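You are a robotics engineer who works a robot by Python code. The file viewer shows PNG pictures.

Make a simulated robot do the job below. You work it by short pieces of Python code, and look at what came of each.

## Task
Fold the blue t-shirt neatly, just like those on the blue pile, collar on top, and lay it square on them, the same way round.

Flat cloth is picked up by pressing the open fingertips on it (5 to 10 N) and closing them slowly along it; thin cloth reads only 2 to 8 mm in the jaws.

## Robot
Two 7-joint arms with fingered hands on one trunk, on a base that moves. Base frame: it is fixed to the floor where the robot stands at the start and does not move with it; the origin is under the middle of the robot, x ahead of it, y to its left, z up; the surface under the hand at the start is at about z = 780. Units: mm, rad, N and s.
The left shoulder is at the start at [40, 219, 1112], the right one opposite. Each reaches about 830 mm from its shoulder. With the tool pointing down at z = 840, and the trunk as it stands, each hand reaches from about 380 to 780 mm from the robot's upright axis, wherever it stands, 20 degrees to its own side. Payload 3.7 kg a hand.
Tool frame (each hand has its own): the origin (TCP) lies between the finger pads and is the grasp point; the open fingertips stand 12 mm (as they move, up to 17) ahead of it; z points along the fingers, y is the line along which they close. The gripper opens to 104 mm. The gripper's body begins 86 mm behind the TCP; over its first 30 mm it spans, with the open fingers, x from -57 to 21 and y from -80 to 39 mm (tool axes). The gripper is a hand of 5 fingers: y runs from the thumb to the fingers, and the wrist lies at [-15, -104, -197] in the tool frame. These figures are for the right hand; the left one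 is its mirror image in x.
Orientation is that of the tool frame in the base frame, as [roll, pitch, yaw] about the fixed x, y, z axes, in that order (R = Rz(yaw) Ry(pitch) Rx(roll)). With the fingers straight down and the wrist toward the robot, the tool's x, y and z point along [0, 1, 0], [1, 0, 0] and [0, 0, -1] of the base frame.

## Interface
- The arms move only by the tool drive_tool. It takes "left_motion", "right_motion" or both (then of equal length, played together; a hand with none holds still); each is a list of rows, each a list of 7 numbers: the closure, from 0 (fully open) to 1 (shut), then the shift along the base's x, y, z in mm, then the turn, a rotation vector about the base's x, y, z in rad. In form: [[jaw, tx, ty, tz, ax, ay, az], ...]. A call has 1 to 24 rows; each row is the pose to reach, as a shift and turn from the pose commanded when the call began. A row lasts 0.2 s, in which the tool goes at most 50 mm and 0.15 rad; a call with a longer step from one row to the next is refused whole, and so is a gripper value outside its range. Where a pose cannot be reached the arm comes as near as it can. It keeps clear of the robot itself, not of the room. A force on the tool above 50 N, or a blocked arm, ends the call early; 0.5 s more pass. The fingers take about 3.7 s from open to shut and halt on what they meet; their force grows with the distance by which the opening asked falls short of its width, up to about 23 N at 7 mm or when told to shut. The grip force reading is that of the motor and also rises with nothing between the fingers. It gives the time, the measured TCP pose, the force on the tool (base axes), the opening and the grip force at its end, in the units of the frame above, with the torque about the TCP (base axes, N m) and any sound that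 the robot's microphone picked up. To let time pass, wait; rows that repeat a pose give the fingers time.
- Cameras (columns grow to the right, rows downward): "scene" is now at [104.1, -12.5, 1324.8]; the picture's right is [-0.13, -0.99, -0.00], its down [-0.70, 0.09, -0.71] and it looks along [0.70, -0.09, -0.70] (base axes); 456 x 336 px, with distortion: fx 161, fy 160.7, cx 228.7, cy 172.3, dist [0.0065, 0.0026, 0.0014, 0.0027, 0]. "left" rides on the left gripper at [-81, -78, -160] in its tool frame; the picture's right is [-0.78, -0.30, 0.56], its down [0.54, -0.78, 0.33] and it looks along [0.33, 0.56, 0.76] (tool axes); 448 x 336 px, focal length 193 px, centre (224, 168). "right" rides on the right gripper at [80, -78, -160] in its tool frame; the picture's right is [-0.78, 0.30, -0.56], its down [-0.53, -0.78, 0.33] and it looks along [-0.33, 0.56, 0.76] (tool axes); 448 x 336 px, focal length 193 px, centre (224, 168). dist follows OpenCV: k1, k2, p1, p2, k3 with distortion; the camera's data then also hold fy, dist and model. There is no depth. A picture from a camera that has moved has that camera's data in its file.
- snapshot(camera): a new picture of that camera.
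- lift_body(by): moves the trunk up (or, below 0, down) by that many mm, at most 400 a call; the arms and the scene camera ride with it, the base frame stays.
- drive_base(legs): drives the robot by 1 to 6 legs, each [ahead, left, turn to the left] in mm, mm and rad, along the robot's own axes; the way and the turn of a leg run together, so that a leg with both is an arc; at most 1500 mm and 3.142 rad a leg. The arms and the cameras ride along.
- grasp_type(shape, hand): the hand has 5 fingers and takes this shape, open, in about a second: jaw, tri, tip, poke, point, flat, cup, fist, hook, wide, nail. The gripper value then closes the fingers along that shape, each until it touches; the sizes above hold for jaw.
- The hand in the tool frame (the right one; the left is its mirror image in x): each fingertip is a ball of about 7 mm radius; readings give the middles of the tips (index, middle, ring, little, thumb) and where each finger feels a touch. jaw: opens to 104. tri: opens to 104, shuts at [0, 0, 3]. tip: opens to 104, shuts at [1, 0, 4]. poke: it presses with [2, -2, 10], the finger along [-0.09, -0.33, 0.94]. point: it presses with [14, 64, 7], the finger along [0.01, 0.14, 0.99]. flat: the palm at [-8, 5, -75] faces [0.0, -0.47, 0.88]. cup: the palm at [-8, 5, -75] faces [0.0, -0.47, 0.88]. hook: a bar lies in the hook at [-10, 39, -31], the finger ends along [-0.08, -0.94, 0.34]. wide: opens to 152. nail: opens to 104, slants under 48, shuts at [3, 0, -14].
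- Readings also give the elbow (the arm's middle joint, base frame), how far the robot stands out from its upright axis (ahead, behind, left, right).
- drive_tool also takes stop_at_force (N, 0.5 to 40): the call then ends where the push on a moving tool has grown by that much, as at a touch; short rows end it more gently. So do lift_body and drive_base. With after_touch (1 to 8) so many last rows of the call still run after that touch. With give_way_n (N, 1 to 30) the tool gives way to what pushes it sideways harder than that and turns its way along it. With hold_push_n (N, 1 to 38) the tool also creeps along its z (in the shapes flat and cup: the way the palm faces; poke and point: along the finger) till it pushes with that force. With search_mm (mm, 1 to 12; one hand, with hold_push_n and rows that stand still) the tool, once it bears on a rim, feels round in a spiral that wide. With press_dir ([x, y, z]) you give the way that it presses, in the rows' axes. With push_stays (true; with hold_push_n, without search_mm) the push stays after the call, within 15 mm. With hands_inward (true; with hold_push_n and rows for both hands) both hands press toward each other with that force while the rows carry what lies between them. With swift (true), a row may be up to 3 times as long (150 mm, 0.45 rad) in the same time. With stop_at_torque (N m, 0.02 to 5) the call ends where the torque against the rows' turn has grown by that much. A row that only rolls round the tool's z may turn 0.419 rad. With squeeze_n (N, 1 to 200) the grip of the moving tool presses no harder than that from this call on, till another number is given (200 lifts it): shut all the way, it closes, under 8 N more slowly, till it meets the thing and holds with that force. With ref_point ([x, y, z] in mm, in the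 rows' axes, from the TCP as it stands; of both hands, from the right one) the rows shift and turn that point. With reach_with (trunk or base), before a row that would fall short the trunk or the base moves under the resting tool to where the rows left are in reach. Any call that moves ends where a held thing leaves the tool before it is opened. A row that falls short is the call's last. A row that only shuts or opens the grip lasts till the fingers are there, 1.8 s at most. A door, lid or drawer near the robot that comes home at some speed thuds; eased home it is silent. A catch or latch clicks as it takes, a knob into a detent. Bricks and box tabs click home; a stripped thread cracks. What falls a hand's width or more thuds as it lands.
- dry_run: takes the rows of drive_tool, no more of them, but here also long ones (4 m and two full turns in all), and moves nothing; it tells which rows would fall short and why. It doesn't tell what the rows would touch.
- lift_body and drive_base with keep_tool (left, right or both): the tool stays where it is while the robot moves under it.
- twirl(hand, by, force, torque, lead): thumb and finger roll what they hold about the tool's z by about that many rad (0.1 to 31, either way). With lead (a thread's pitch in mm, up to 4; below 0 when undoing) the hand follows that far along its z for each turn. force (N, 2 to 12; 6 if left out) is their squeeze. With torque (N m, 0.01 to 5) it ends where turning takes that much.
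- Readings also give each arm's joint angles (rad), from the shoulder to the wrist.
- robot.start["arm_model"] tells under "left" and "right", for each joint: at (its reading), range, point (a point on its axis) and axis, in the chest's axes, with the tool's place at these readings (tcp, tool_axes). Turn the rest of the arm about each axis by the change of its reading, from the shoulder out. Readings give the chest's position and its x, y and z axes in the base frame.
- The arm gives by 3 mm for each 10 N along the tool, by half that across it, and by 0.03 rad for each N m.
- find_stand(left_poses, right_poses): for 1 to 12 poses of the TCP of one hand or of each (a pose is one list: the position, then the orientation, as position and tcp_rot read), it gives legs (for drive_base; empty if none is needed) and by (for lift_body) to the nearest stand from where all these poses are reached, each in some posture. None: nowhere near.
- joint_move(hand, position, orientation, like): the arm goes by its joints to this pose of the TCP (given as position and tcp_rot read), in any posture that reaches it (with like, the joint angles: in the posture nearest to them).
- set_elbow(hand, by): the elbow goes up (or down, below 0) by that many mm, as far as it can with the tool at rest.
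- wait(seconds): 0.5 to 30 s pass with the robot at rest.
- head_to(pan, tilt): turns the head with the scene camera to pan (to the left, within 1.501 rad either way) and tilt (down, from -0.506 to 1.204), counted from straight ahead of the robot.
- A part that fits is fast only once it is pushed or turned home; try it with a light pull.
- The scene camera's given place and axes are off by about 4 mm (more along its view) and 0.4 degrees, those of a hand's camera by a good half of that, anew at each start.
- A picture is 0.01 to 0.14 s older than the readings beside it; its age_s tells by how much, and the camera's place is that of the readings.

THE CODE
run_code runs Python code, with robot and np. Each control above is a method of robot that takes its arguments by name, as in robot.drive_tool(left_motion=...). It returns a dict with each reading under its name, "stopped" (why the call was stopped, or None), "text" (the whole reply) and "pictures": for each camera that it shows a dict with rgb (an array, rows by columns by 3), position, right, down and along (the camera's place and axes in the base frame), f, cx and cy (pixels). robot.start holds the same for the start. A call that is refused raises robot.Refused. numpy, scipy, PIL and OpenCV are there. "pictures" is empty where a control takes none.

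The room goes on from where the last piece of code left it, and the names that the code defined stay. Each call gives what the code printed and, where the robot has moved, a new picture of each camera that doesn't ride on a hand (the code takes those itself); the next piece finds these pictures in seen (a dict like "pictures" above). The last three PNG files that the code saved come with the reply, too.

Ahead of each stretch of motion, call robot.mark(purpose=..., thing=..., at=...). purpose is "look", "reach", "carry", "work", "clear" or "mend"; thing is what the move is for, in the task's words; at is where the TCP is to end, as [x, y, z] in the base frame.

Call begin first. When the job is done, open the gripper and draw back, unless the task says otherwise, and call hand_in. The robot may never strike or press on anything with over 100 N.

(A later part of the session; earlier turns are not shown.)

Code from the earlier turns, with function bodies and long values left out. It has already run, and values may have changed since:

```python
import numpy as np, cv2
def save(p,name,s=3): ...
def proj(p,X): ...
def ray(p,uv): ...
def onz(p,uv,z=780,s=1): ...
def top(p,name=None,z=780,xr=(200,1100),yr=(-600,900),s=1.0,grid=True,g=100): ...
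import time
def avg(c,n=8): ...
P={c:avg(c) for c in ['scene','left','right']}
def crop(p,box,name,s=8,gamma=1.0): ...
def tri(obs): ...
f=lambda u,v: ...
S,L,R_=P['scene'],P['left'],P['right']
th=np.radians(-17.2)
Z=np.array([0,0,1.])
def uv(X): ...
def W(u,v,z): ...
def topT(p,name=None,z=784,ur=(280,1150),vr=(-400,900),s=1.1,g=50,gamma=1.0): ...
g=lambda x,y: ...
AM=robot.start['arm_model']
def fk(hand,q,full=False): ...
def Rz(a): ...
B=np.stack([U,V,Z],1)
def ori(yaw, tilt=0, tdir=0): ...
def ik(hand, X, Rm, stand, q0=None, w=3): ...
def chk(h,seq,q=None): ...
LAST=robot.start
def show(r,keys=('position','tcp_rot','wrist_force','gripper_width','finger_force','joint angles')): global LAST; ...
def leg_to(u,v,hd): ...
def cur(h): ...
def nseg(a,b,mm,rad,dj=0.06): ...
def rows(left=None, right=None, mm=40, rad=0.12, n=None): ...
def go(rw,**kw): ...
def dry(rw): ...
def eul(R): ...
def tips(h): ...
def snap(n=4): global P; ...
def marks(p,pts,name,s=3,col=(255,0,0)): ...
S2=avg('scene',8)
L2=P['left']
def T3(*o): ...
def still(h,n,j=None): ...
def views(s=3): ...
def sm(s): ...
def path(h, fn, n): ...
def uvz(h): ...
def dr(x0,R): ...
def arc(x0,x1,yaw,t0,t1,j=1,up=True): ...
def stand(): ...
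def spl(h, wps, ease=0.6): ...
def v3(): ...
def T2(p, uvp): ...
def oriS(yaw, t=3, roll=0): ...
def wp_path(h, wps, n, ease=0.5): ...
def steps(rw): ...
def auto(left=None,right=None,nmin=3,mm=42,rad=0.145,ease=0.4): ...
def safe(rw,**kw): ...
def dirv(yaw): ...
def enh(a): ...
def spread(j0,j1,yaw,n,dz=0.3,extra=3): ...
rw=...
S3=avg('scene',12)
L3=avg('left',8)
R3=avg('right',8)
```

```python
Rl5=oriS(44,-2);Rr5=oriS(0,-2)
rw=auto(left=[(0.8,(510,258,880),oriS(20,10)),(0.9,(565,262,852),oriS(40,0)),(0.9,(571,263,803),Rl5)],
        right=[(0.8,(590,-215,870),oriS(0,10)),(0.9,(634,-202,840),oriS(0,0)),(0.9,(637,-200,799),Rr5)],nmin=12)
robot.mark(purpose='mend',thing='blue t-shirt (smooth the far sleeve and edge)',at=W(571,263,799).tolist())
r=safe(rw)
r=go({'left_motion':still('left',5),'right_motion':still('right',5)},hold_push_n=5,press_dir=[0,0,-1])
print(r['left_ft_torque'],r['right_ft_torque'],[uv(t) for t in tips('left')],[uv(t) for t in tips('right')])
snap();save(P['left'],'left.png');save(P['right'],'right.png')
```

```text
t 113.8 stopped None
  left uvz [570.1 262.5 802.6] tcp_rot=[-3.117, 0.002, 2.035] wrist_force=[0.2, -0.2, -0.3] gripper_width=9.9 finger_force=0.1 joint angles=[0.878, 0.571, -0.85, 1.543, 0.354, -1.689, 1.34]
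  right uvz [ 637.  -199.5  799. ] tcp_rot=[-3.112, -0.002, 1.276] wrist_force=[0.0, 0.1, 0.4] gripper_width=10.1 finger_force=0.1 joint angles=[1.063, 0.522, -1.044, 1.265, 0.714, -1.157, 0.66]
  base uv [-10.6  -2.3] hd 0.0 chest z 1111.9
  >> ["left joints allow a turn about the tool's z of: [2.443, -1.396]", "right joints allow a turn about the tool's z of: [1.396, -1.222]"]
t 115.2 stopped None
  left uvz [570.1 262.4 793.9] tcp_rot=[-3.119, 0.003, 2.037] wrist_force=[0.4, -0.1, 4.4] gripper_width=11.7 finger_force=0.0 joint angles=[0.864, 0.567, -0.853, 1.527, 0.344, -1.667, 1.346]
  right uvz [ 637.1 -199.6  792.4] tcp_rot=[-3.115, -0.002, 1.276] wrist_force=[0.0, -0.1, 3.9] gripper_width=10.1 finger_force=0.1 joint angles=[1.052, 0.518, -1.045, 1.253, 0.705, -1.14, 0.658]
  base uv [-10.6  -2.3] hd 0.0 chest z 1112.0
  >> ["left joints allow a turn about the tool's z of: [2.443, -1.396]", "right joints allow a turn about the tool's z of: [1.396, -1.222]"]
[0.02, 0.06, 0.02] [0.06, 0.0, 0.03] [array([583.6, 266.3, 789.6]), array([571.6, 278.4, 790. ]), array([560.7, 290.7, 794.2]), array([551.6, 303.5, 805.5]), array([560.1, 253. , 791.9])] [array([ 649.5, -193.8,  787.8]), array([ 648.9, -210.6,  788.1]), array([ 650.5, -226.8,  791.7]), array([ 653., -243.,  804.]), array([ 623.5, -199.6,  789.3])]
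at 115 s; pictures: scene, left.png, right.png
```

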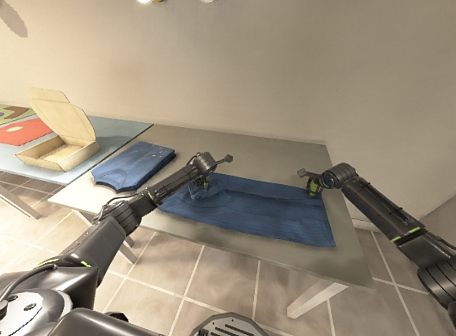

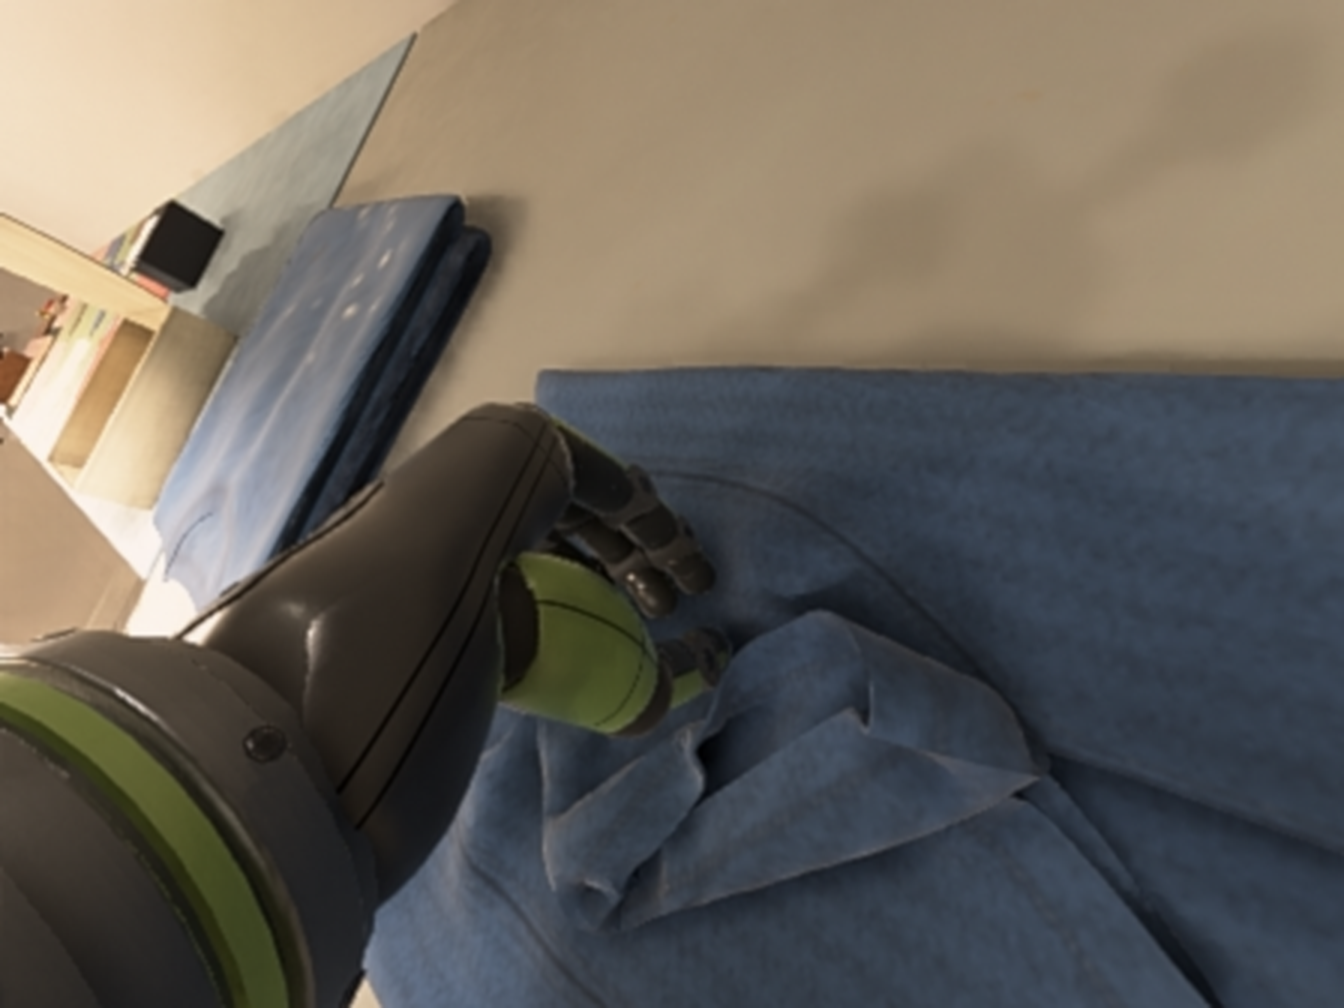

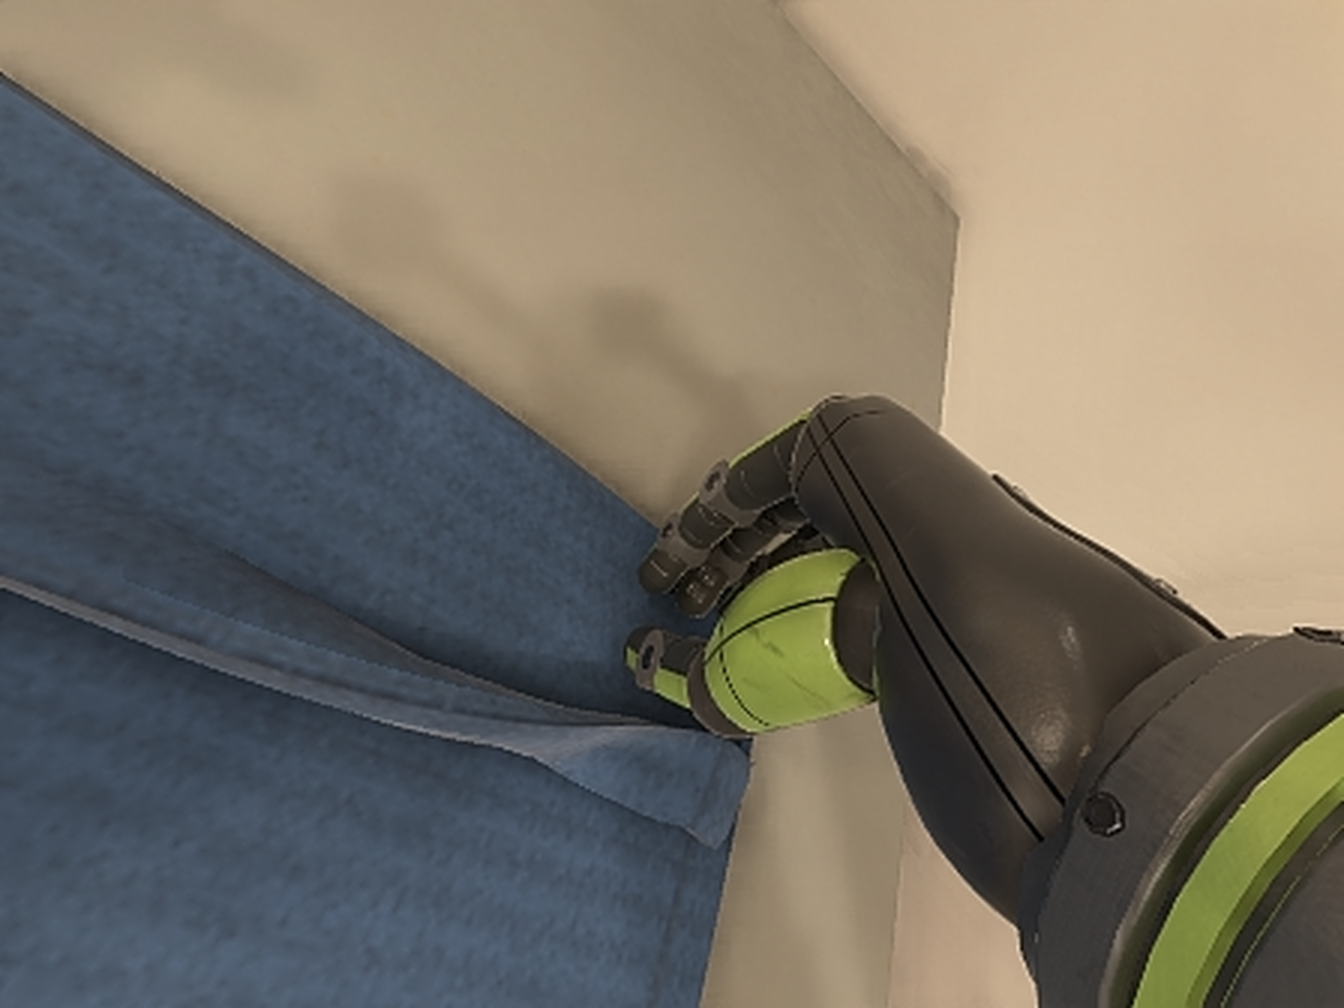

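```python
def spreadT(j0,j1,yaw,n,dz=-0.8,extra=0):
    d=-B@dirv(yaw); L=(j0-j1)*52+extra
    return [[float(j0+(j1-j0)*(i+1)/n),*map(float,(d*L*(i+1)/n+Z*dz)),0,0,0] for i in range(n)]
r=go({'left_motion':spreadT(0.9,0,44,19),'right_motion':spreadT(0.9,0.1,0,19)})
print([uv(t) for t in tips('left')],[uv(t) for t in tips('right')])
v3()
```

```text
t 119.4 stopped None
  left uvz [537.3 230.2 793. ] tcp_rot=[-3.117, 0.002, 2.036] wrist_force=[0.3, -0.2, 3.5] gripper_width=98.4 finger_force=0.1 joint angles=[0.815, 0.548, -0.867, 1.67, 0.311, -1.778, 1.424]
  right uvz [ 596.  -199.5  792.4] tcp_rot=[-3.115, -0.002, 1.272] wrist_force=[0.5, 0.6, 4.7] gripper_width=96.4 finger_force=0.1 joint angles=[0.983, 0.614, -1.035, 1.478, 0.668, -1.21, 0.763]
  base uv [-10.6  -2.3] hd 0.0 chest z 1112.0
  >> ["left joints allow a turn about the tool's z of: [3.142, -1.92]", "right joints allow a turn about the tool's z of: [1.745, -1.571]"]
[array([583.7, 266.9, 788.9]), array([576.6, 282.9, 787.7]), array([561.4, 291.6, 790.9]), array([549.1, 301.2, 810.4]), array([493.5, 187.3, 794.2])] [array([ 652.8, -193. ,  788.1]), array([ 654. , -211. ,  786.6]), array([ 649.7, -227.3,  790.2]), array([ 650.3, -242.4,  806.8]), array([ 540.9, -200.4,  790.5])]
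at 120 s; pictures: scene, c.png, left.png, right.png
```

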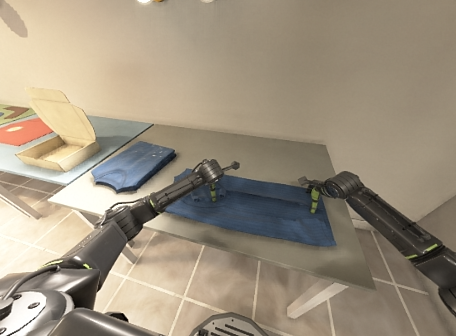

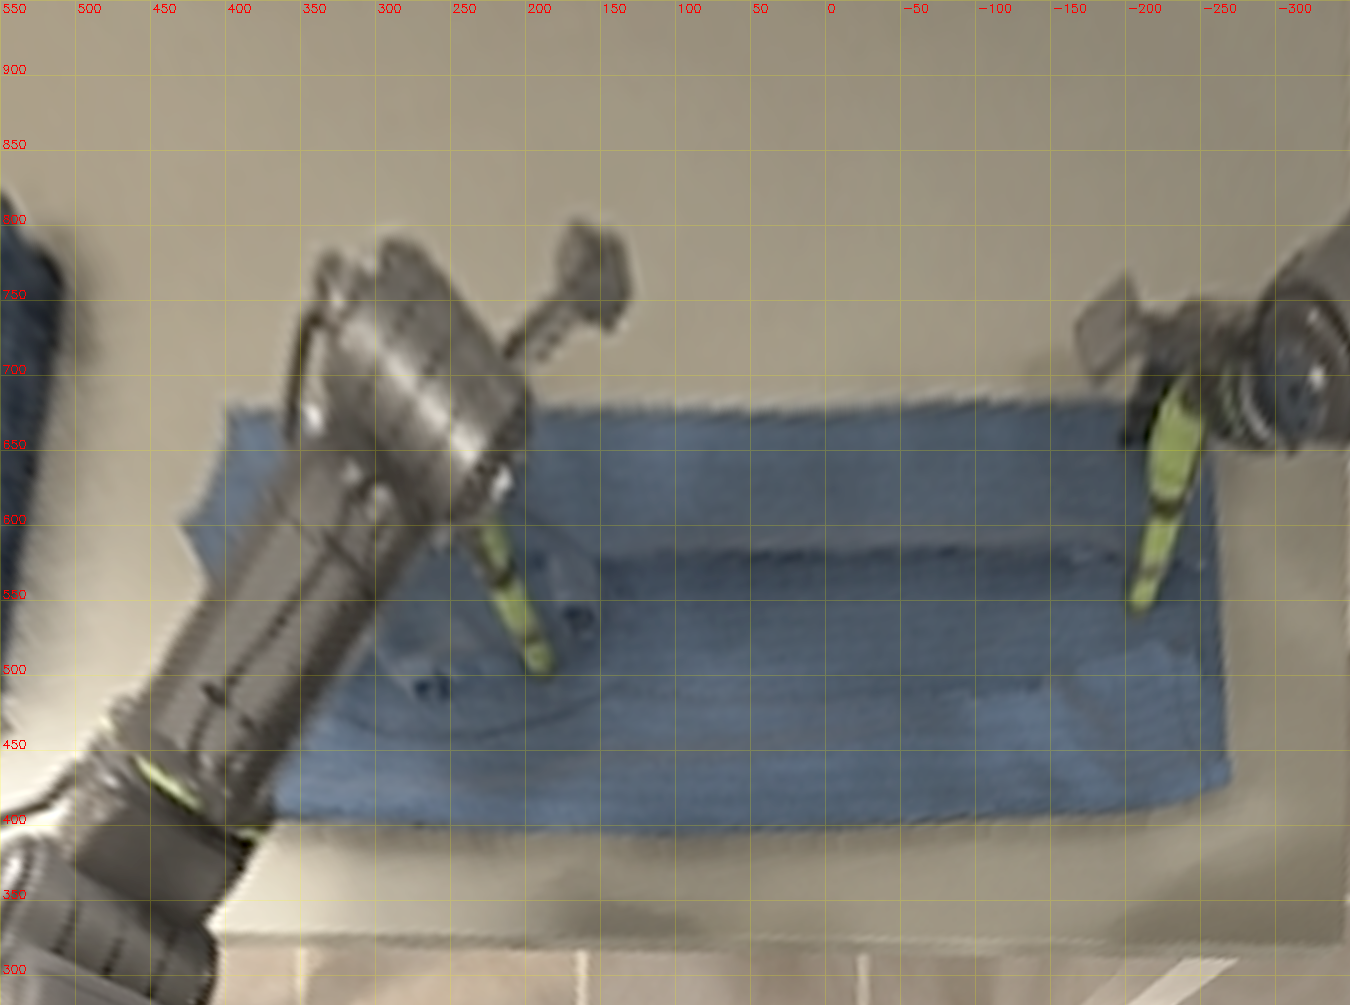

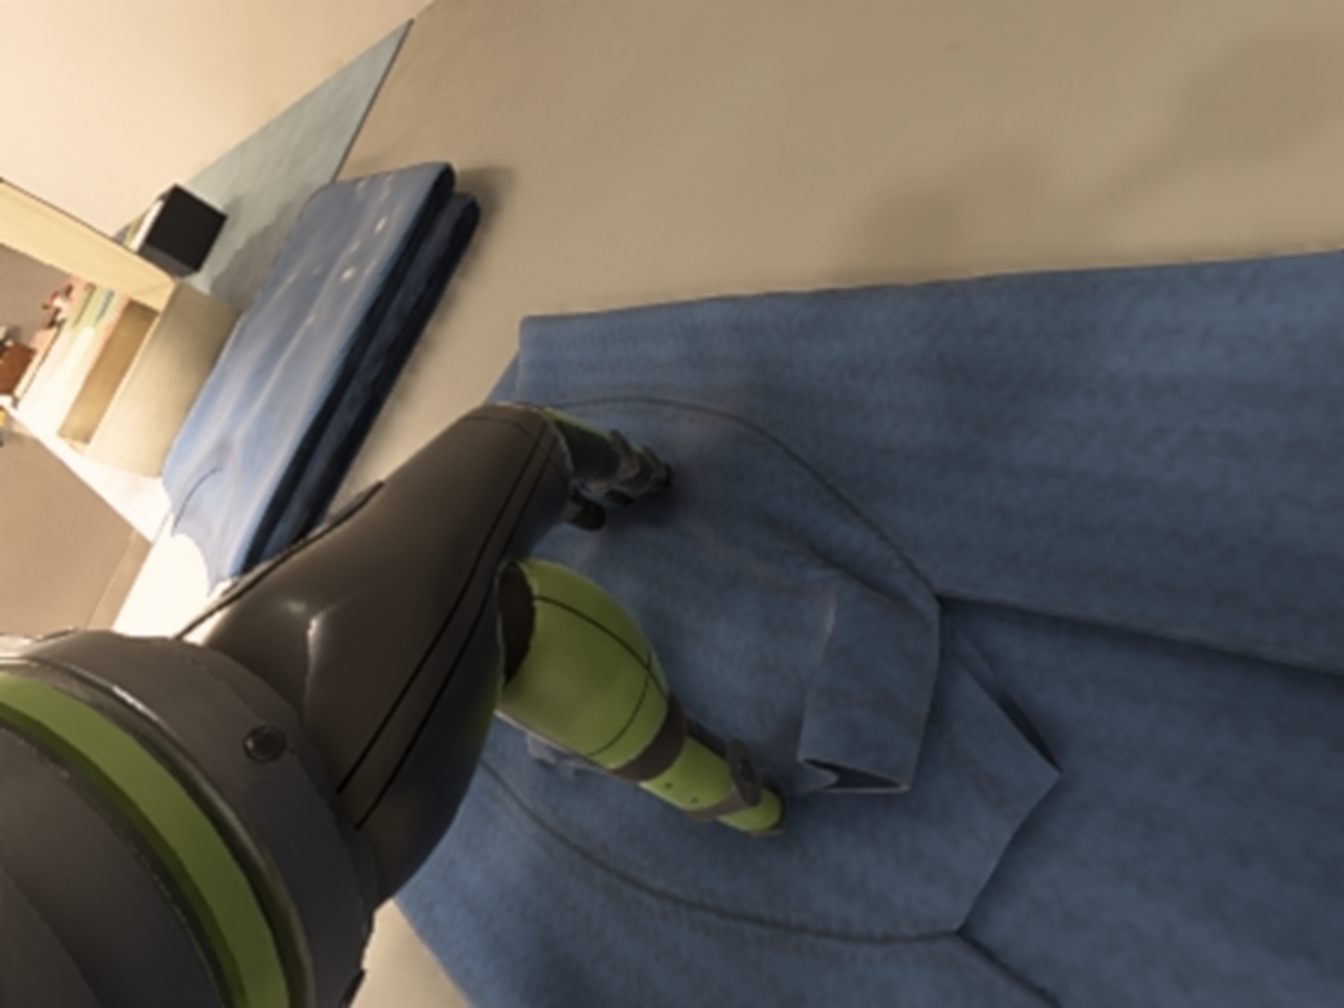

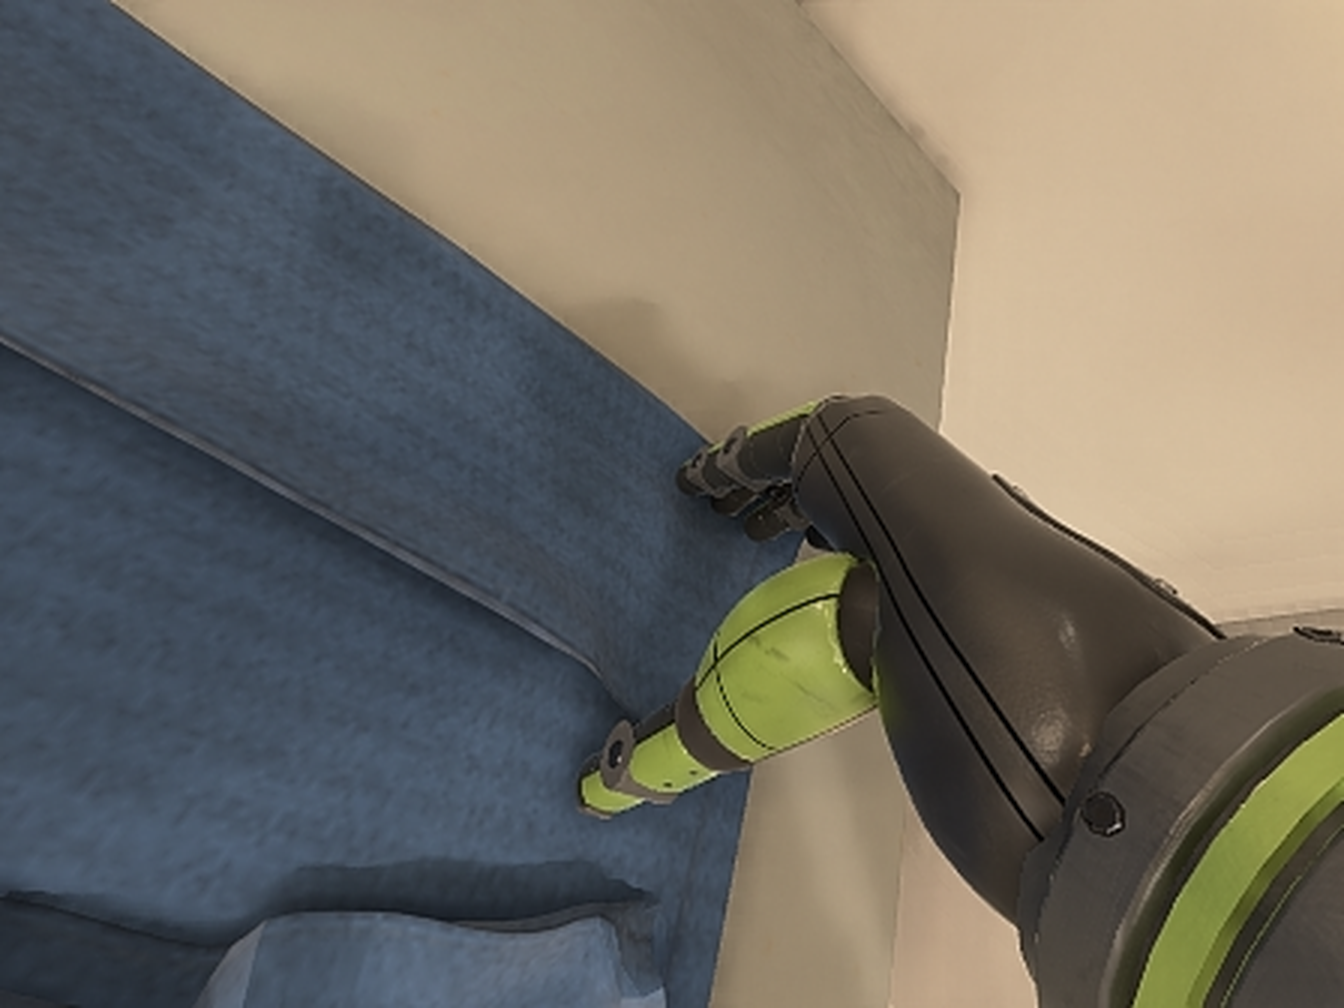

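```python
print('corner edge',[uv(onz(P['left'],px,800,3)) for px in [(835,580),(800,760),(905,790),(940,605)]])
def thumb_at(x,R,h='left',t=(-0.3,-60,2.5)):
    return np.array(x,float)-B.T@(R@np.array(t))
Rt=oriS(50,9)
r0=uvz('right')
rw=auto(left=[(0,thumb_at((497,190,818),oriS(46,3)),oriS(46,3)),(0,thumb_at((530,206,822),Rt),Rt),(0,thumb_at((541,208,796),Rt),Rt),(0,thumb_at((537,175,795),Rt),Rt),(0,thumb_at((532,135,795),Rt),Rt),(0,thumb_at((528,118,825),Rt),Rt),(0,thumb_at((530,200,850),Rt),Rt)],
        right=[(0.1,r0+[0,0,25],Rr5),(0.15,r0+[0,8,55],ori(5)),(0.2,r0+[0,25,75],ori(12)),(0.3,r0+[0,45,85],ori(20)),(0.35,r0+[0,65,90],ori(28)),(0.4,r0+[0,80,90],ori(35)),(0.45,r0+[0,90,90],ori(40))],nmin=24,ease=0.1)
robot.mark(purpose='mend',thing='blue t-shirt (smooth the far sleeve)',at=W(*thumb_at((532,135,795),Rt)).tolist())
r=safe(rw);v3()
```

```text
corner edge [array([559.7, 180.3, 800. ]), array([512.3, 176.1, 800. ]), array([516.2, 150.5, 800. ]), array([560.1, 153. , 800. ])]
t 125.2 stopped None
  left uvz [567.  245.  860.6] tcp_rot=[2.991, 0.003, 2.148] wrist_force=[0.0, -0.3, -0.1] gripper_width=95.0 finger_force=0.1 joint angles=[0.955, 0.508, -0.904, 1.644, 0.188, -1.915, 1.45]
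  right uvz [ 595.4 -109.7  879.8] tcp_rot=[-3.135, -0.003, 1.965] wrist_force=[0.0, -0.4, 0.2] gripper_width=57.7 finger_force=0.0 joint angles=[1.169, 0.51, -1.007, 1.395, 1.131, -1.199, 0.033]
  base uv [-10.6  -2.3] hd 0.0 chest z 1111.2
  >> ["left joints allow a turn about the tool's z of: [3.316, -0.175]", "right joints allow a turn about the tool's z of: [2.443, -1.047]"]
at 125 s; pictures: scene, c.png, left.png, right.png
```

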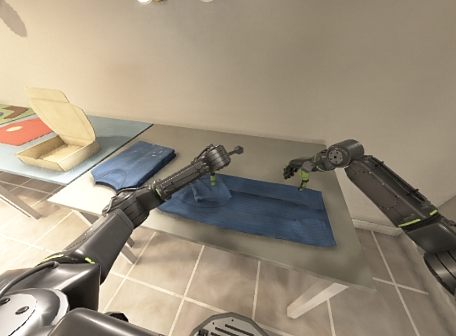

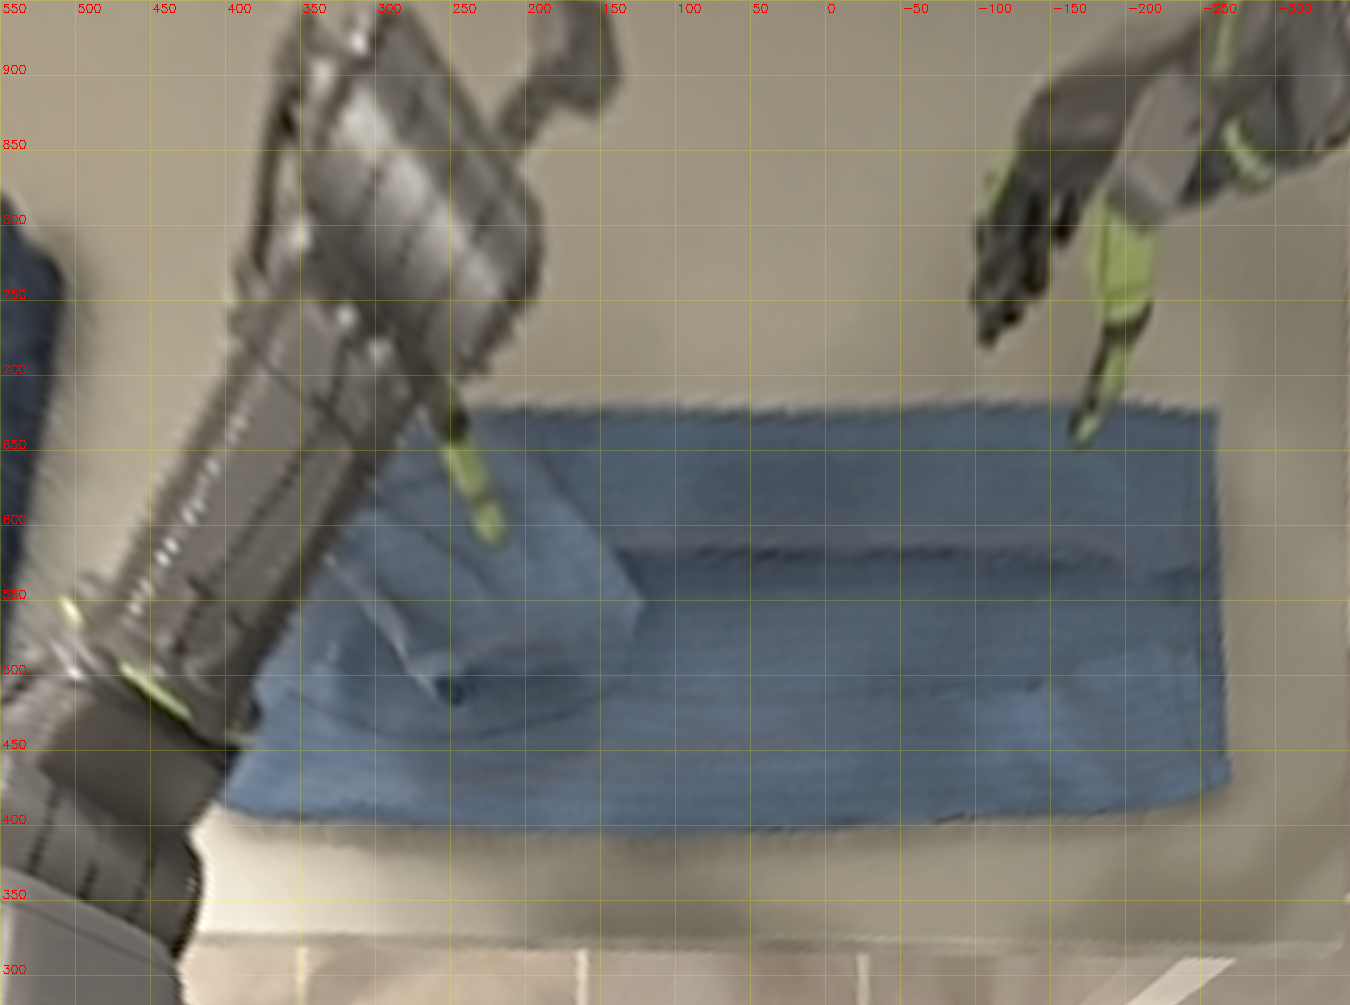

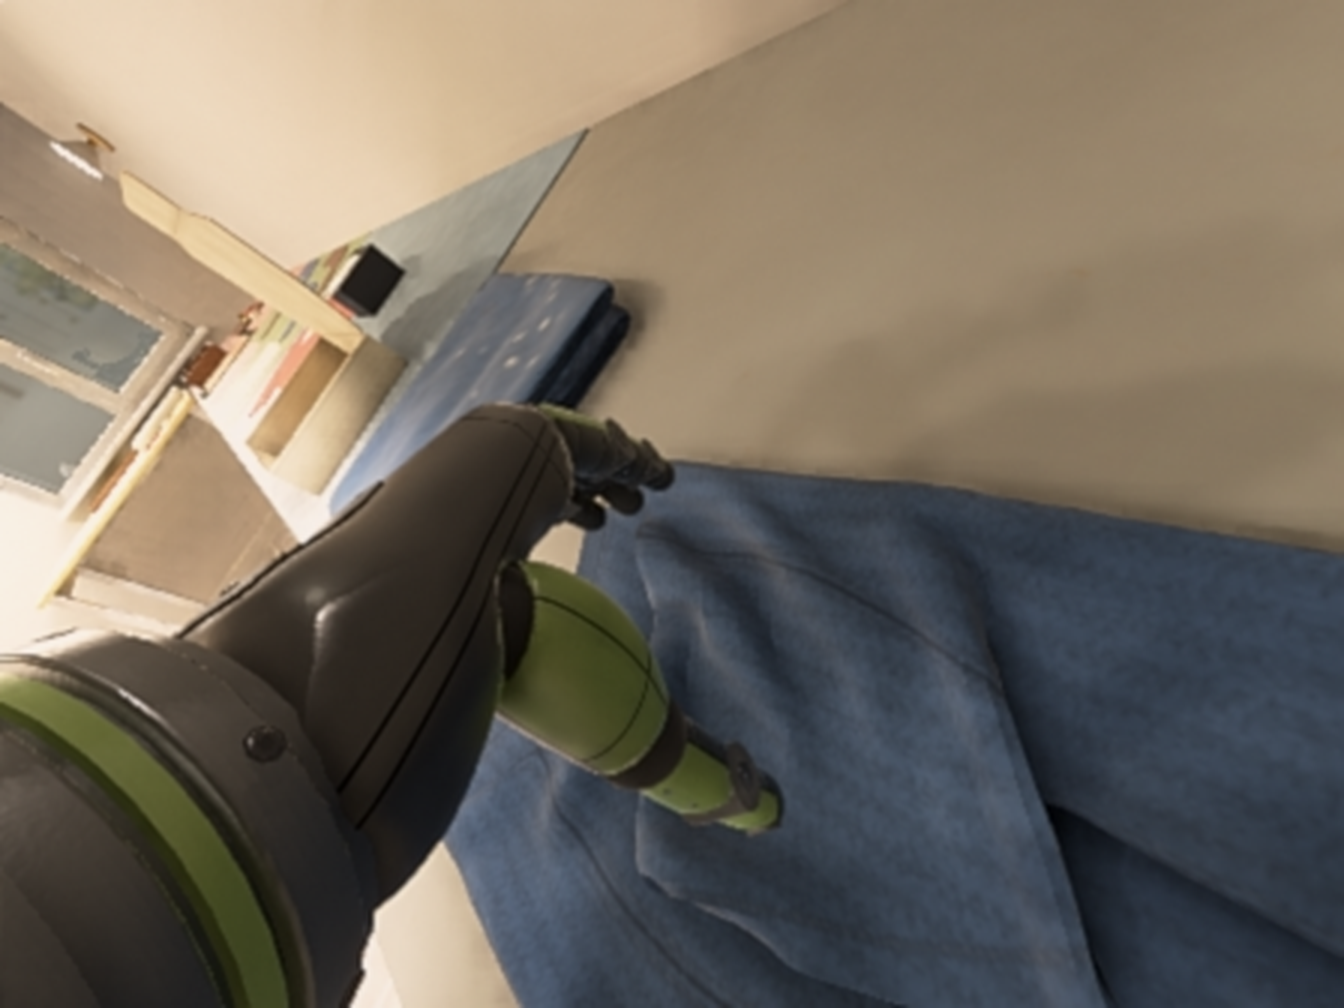

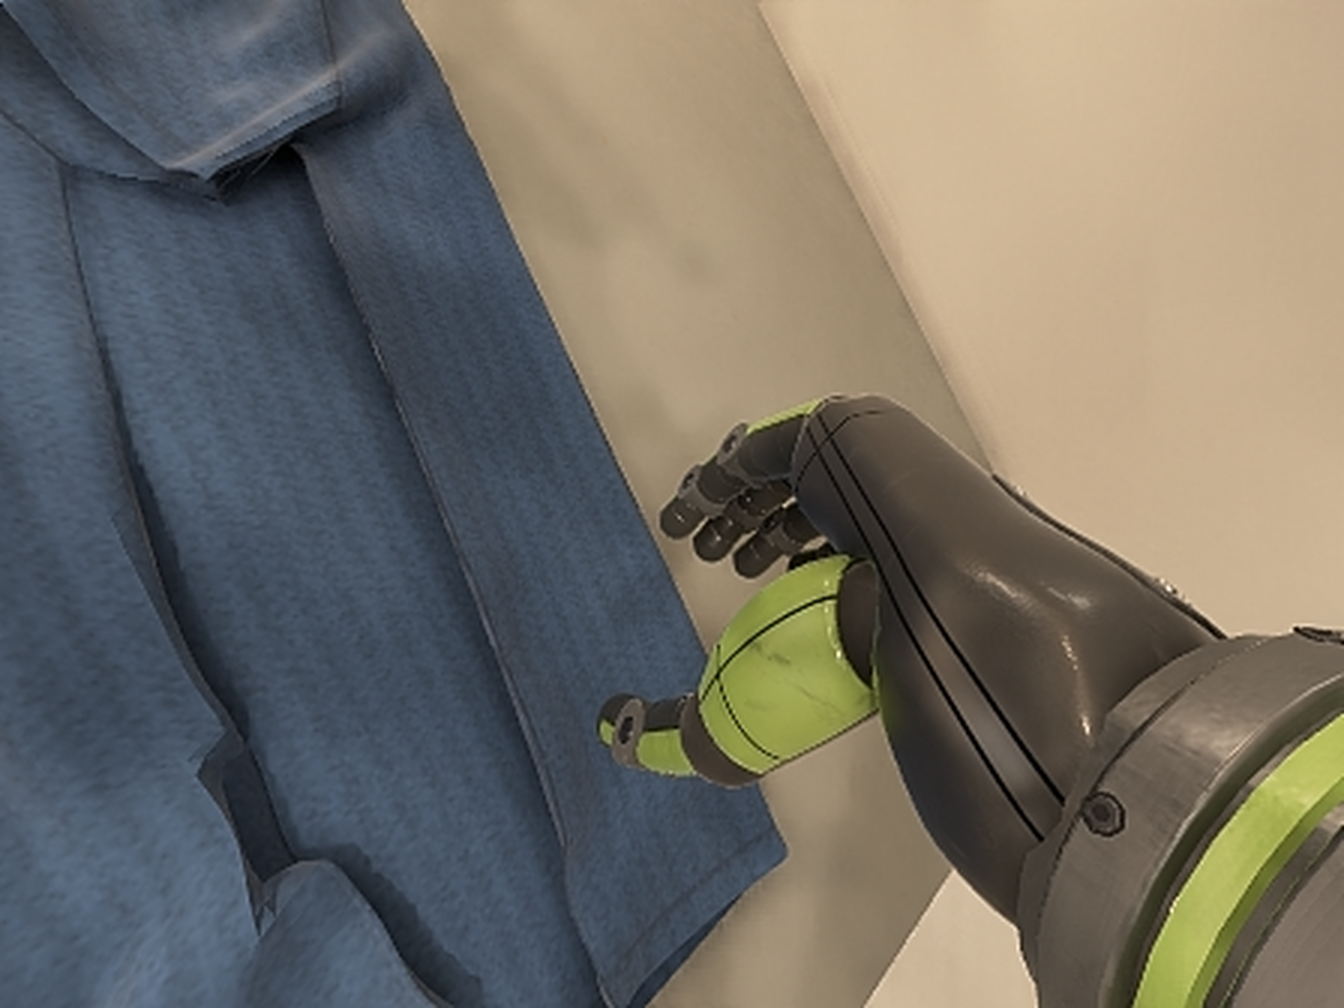

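```python
AMn={h:(np.array(AM[h]['point']),np.array([np.array(a)/np.linalg.norm(a) for a in AM[h]['axis']]),np.array(AM[h]['at']),np.array(AM[h]['range']),np.array(AM[h]['tcp']),np.array(AM[h]['tool_axes']).T) for h in AM}
def rod(a,t):
    K=np.array([[0,-a[2],a[1]],[a[2],0,-a[0]],[-a[1],a[0],0]]);return np.eye(3)+np.sin(t)*K+(1-np.cos(t))*K@K
def fk2(h,q):
    Pp,Ax,at,rg,tcp,TA=AMn[h];R=np.eye(3);t=np.zeros(3);ps=[];ax=[]
    for i in range(7):
        ps.append(R@Pp[i]+t);ax.append(R@Ax[i]);Ri=rod(Ax[i],q[i]-at[i]);t=t+R@(Pp[i]-Ri@Pp[i]);R=R@Ri
    return R@tcp+t,R@TA,np.array(ps),np.array(ax)
QREF=np.array([0.9,0.8,-1.0,1.7,0.5,-1.2,0.9])
def ik2(h,x,Rm,st,q0=None,m=0.08,it=40):
    Rb=B@Rz(np.radians(st[2]));Xc=Rb.T@(W(*x)-W(st[0],st[1],st[3]));Rc=Rb.T@Rm
    rg=AMn[h][3];q=np.array(QREF if q0 is None else q0,float);lo,hi=rg[:,0]+m,rg[:,1]-m
    for k in range(it):
        T,A,ps,ax=fk2(h,q)
        e=np.r_[Xc-T,250*cv2.Rodrigues(Rc@A.T)[0].ravel()]
        if np.linalg.norm(e)<0.5: break
        J=np.vstack([np.cross(ax,T-ps).T,250*ax.T]);w=np.ones(7)
        for _ in range(3):
            Jw=J*w;dq=w*(Jw.T@np.linalg.solve(Jw@Jw.T+100*np.eye(6),e))
            bad=((q<=lo+1e-6)&(dq<0))|((q>=hi-1e-6)&(dq>0))
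            if not bad.any(): break
            w[bad]=0
        q=np.clip(q+dq*min(1,0.35/np.abs(dq).max()),lo,hi)
    return q,np.linalg.norm(e),ps
def okpair(pl,pr,st):
    ql,el,psl=ik2('left',*pl,st)
    if el>2: return None
    qr,er,psr=ik2('right',*pr,st)
    if er>2: return None
    return ql,qr,psl,psr
def pair(v,z,t,toe=12):
    return (((432,v,z),ori(90-toe,t,90)),((643,v-4,z),ori(90+toe,t,90)))
poses={'G':pair(372,793,0),'A1':pair(200,1010,18),'A':pair(80,1045,25),'A2':pair(-40,1010,32),'E':pair(-215,830,45),'C':pair(-235,797,0),'D':pair(-50,1180,0)}
t0=time.time()
vs=list(range(-800,301,100))
for hd in (35,50,65):
  for ub in (20,100):
    print('hd',hd,'ub',ub,' vb',vs)
    for k,(pl,pr) in poses.items():
        print('   %-3s'%k,[vb for vb in vs if okpair(pl,pr,(ub,vb,hd,1112))])
print(time.time()-t0)
```

```text
hd 35 ub 20  vb [-800, -700, -600, -500, -400, -300, -200, -100, 0, 100, 200, 300]
   G   [100, 200]
   A1  [-100, 0]
   A   [-200]
   A2  []
   E   []
   C   [-500, -400]
   D   []
hd 35 ub 100  vb [-800, -700, -600, -500, -400, -300, -200, -100, 0, 100, 200, 300]
   G   [0, 100, 200]
   A1  [-200, -100, 0]
   A   [-300, -200]
   A2  [-500]
   E   [-600, -500]
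   C   [-600, -500, -400]
   D   [-300, -200]
hd 50 ub 20  vb [-800, -700, -600, -500, -400, -300, -200, -100, 0, 100, 200, 300]
   G   [100]
   A1  [-200]
   A   [-300]
   A2  [-500]
   E   [-600]
   C   [-600, -500]
   D   []
hd 50 ub 100  vb [-800, -700, -600, -500, -400, -300, -200, -100, 0, 100, 200, 300]
   G   [0, 100, 200]
   A1  [-300, -200, -100]
   A   [-400, -300, -200]
   A2  [-500]
   E   [-700, -600, -500]
   C   [-600, -500]
   D   [-400, -300]
hd 65 ub 20  vb [-800, -700, -600, -500, -400, -300, -200, -100, 0, 100, 200, 300]
   G   []
   A1  []
   A   []
   A2  []
   E   []
   C   []
   D   []
hd 65 ub 100  vb [-800, -700, -600, -500, -400, -300, -200, -100, 0, 100, 200, 300]
   G   [-100, 0]
   A1  [-300, -200]
   A   [-500, -400, -300]
   A2  [-600, -500]
   E   [-800, -700]
   C   [-700, -600]
   D   [-500, -400]
4.413285970687866
at 125 s; pictures: none, as the robot has not moved
```

```python
# legs and base outline from earlier pictures
print('RF leg foot',[uv(onz(S,px,0,3)) for px in [(843,880),(862,888),(845,860)]])
print('RF leg foot L2',[uv(onz(L2,px,0,3)) for px in [(992,402),(1022,398)]])
print('RF leg top',[uv(onz(S,px,735,3)) for px in [(935,775),(1010,792)]])
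print('LF leg foot',[uv(onz(S2,px,0,3)) for px in [(420,755),(435,745)]])
print('base front (L2,R2,S2)',uv(tri([(L2,f(1222,470)),(S2,f(695,940))])[0]))
Sn=avg('scene',4)
for hd in (40,50,60):
  for cz in (1112,1230):
    print('hd',hd,'cz',cz)
    for z,t in ((793,0),(830,40),(870,10),(870,35),(950,15),(950,28),(1030,25),(1190,0)):
        ok=[o for o in range(-520,-99,20) if okpair(*pair(0,z,t),(45,o,hd,cz))]
        print('   z',z,'t',t,(min(ok),max(ok)) if ok else None)
```

```text
RF leg foot [array([ 356. , -283.9,    0. ]), array([ 348.9, -323.6,    0. ]), array([ 394. , -290.7,    0. ])]
RF leg foot L2 [array([ 383.5, -285.4,    0. ]), array([ 340. , -285.8,    0. ])]
RF leg top [array([ 330.6, -223.2,  735. ]), array([ 327. , -299.9,  735. ])]
LF leg foot [array([364.4, 849.4,  -0. ]), array([397.1, 827.1,   0. ])]
base front (L2,R2,S2) [153.3  28.1 388.2]
hd 40 cz 1112
   z 793 t 0 (-340, -160)
   z 830 t 40 (-400, -300)
   z 870 t 10 (-380, -200)
   z 870 t 35 (-420, -320)
   z 950 t 15 (-400, -220)
   z 950 t 28 (-440, -380)
   z 1030 t 25 (-420, -240)
   z 1190 t 0 (-240, -160)
hd 40 cz 1230
   z 793 t 0 (-280, -160)
   z 830 t 40 (-300, -280)
   z 870 t 10 (-340, -240)
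   z 870 t 35 (-360, -280)
   z 950 t 15 (-380, -320)
   z 950 t 28 (-400, -300)
   z 1030 t 25 (-420, -360)
   z 1190 t 0 (-320, -140)
hd 50 cz 1112
   z 793 t 0 (-380, -220)
   z 830 t 40 (-460, -340)
   z 870 t 10 (-440, -260)
   z 870 t 35 (-480, -360)
   z 950 t 15 (-460, -280)
   z 950 t 28 (-480, -400)
   z 1030 t 25 (-480, -300)
   z 1190 t 0 (-300, -260)
hd 50 cz 1230
   z 793 t 0 (-340, -240)
   z 830 t 40 None
   z 870 t 10 (-400, -260)
   z 870 t 35 (-420, -340)
   z 950 t 15 (-440, -320)
   z 950 t 28 (-460, -340)
   z 1030 t 25 (-480, -380)
   z 1190 t 0 (-380, -220)
hd 60 cz 1112
   z 793 t 0 (-440, -340)
   z 830 t 40 (-520, -500)
   z 870 t 10 (-480, -360)
   z 870 t 35 (-520, -440)
   z 950 t 15 (-500, -380)
   z 950 t 28 (-520, -420)
   z 1030 t 25 (-520, -400)
   z 1190 t 0 None
hd 60 cz 1230
   z 793 t 0 None
   z 830 t 40 None
   z 870 t 10 (-460, -400)
   z 870 t 35 None
   z 950 t 15 (-500, -380)
   z 950 t 28 (-520, -440)
   z 1030 t 25 (-520, -400)
   z 1190 t 0 (-420, -360)
at 128 s; pictures: none, as the robot has not moved
```

```python
def pair(v,z,t,toe=20):
    return (((432,v,z),ori(90-toe,t,90)),((643,v-4,z),ori(90+toe,t,90)))
for hd in (42,46,50):
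    print('hd',hd)
    for z,t in ((793,2),(830,40),(830,48),(870,10),(870,35),(945,15),(945,28),(1190,0)):
        ok=[o for o in range(-520,-99,10) if okpair(*pair(0,z,t),(45,o,hd,1112))]
        print('   z',z,'t',t,(min(ok),max(ok)) if ok else None)
```

```text
hd 42
   z 793 t 2 (-330, -150)
   z 830 t 40 (-400, -270)
   z 830 t 48 (-390, -280)
   z 870 t 10 (-370, -190)
   z 870 t 35 (-420, -290)
   z 945 t 15 (-390, -200)
   z 945 t 28 (-430, -350)
   z 1190 t 0 (-230, -150)
hd 46
   z 793 t 2 (-360, -170)
   z 830 t 40 (-430, -290)
   z 830 t 48 (-420, -300)
   z 870 t 10 (-400, -210)
   z 870 t 35 (-440, -310)
   z 945 t 15 (-420, -230)
   z 945 t 28 (-450, -360)
   z 1190 t 0 (-260, -190)
hd 50
   z 793 t 2 (-380, -200)
   z 830 t 40 (-450, -310)
   z 830 t 48 (-440, -320)
   z 870 t 10 (-420, -230)
   z 870 t 35 (-460, -320)
   z 945 t 15 (-440, -250)
   z 945 t 28 (-470, -370)
   z 1190 t 0 (-290, -220)
at 128 s; pictures: none, as the robot has not moved
```

```python
GST=(40,28,46)
def rel2now(x,yaw,stn,st):
    a=np.radians(st[2]-stn[2]); d=Rz(a)@np.array([x[0]-stn[0],x[1]-stn[1],0])
    return (st[0]+d[0],st[1]+d[1],x[2]),yaw+st[2]-stn[2]
x,y,hd=LAST['robot x, y, heading'];stb=(*uv([x,y,0])[:2],np.degrees(hd-th))
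xl,yl=rel2now((432,360,865),70,GST,stb);xr,yr=rel2now((643,356,865),110,GST,stb);print(xl,yl,xr,yr)
rw=auto(left=[(0.3,(540,110,880),ori(36,4,36)),(0.6,xl,ori(yl))],right=[(0.52,(625,-150,878),ori(52)),(0.6,xr,ori(yr))],nmin=11)
robot.mark(purpose='reach',thing='blue t-shirt (shoulders)',at=W(432,360,865).tolist())
r=safe(rw)
r=robot.drive_base(legs=[leg_to(*GST)]);show(r)
def v4(z=783):
    snap()
    for h in ('left','right'):
        T=tips(h); G=T.copy();G[:,2]=z
        print(h,[uv(t) for t in T])
        marks(P[h],list(G[[0,1,2,4]]),h+'.png')
    topT(P['scene'],'c.png',z=785,ur=(280,950),vr=(-350,550),s=1.5,gamma=0.75)
v4()
```

```text
(np.float64(500.5369829796583), np.float64(-53.5541181804206), 865) 24.0112661460753 (np.float64(644.262928375943), np.float64(-208.0851914956092), 865) 64.0112661460753
t 130.6 stopped None
  left uvz [500.5 -54.3 864.9] tcp_rot=[3.138, -0.003, 1.686] wrist_force=[0.4, -0.3, -0.1] gripper_width=40.9 finger_force=0.1 joint angles=[1.278, 0.024, -1.384, 1.513, 0.609, -1.864, 1.702]
  right uvz [ 644.2 -209.2  864.5] tcp_rot=[3.138, 0.002, 2.388] wrist_force=[-0.3, -0.4, -0.1] gripper_width=42.1 finger_force=0.1 joint angles=[1.269, 0.428, -0.897, 0.73, 1.51, -1.321, -0.986]
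  base uv [-10.6  -2.3] hd 0.0 chest z 1112.6
  >> ["left joints allow a turn about the tool's z of: [2.967, -1.222]", "right joints allow a turn about the tool's z of: [2.618, -0.175]"]
t 133.0 stopped None
  left uvz [425.5 362.9 864.4] tcp_rot=[3.141, -0.004, 2.503] wrist_force=[0.6, 0.7, -0.3] gripper_width=41.4 finger_force=0.1 joint angles=[1.276, 0.024, -1.384, 1.515, 0.609, -1.864, 1.702]
  right uvz [636.9 361.9 863.6] tcp_rot=[-3.141, -0.002, -3.077] wrist_force=[0.1, -0.1, -0.3] gripper_width=42.1 finger_force=0.1 joint angles=[1.269, 0.428, -0.897, 0.73, 1.508, -1.325, -0.984]
  base uv [39.4 29.9] hd 46.7 chest z 1112.5
left [array([440.9, 386.5, 860.3]), array([424.6, 392.8, 860.5]), array([409.5, 399.2, 863.1]), array([396.3, 405.8, 876.4]), array([416.4, 336.1, 861.5])]
right [array([621.4, 386.2, 859.8]), array([637.3, 391.2, 859.1]), array([652. , 399.1, 862.8]), array([667. , 406.3, 877. ]), array([647.2, 334.1, 861. ])]
at 133 s; pictures: scene, left.png, right.png, c.png
```

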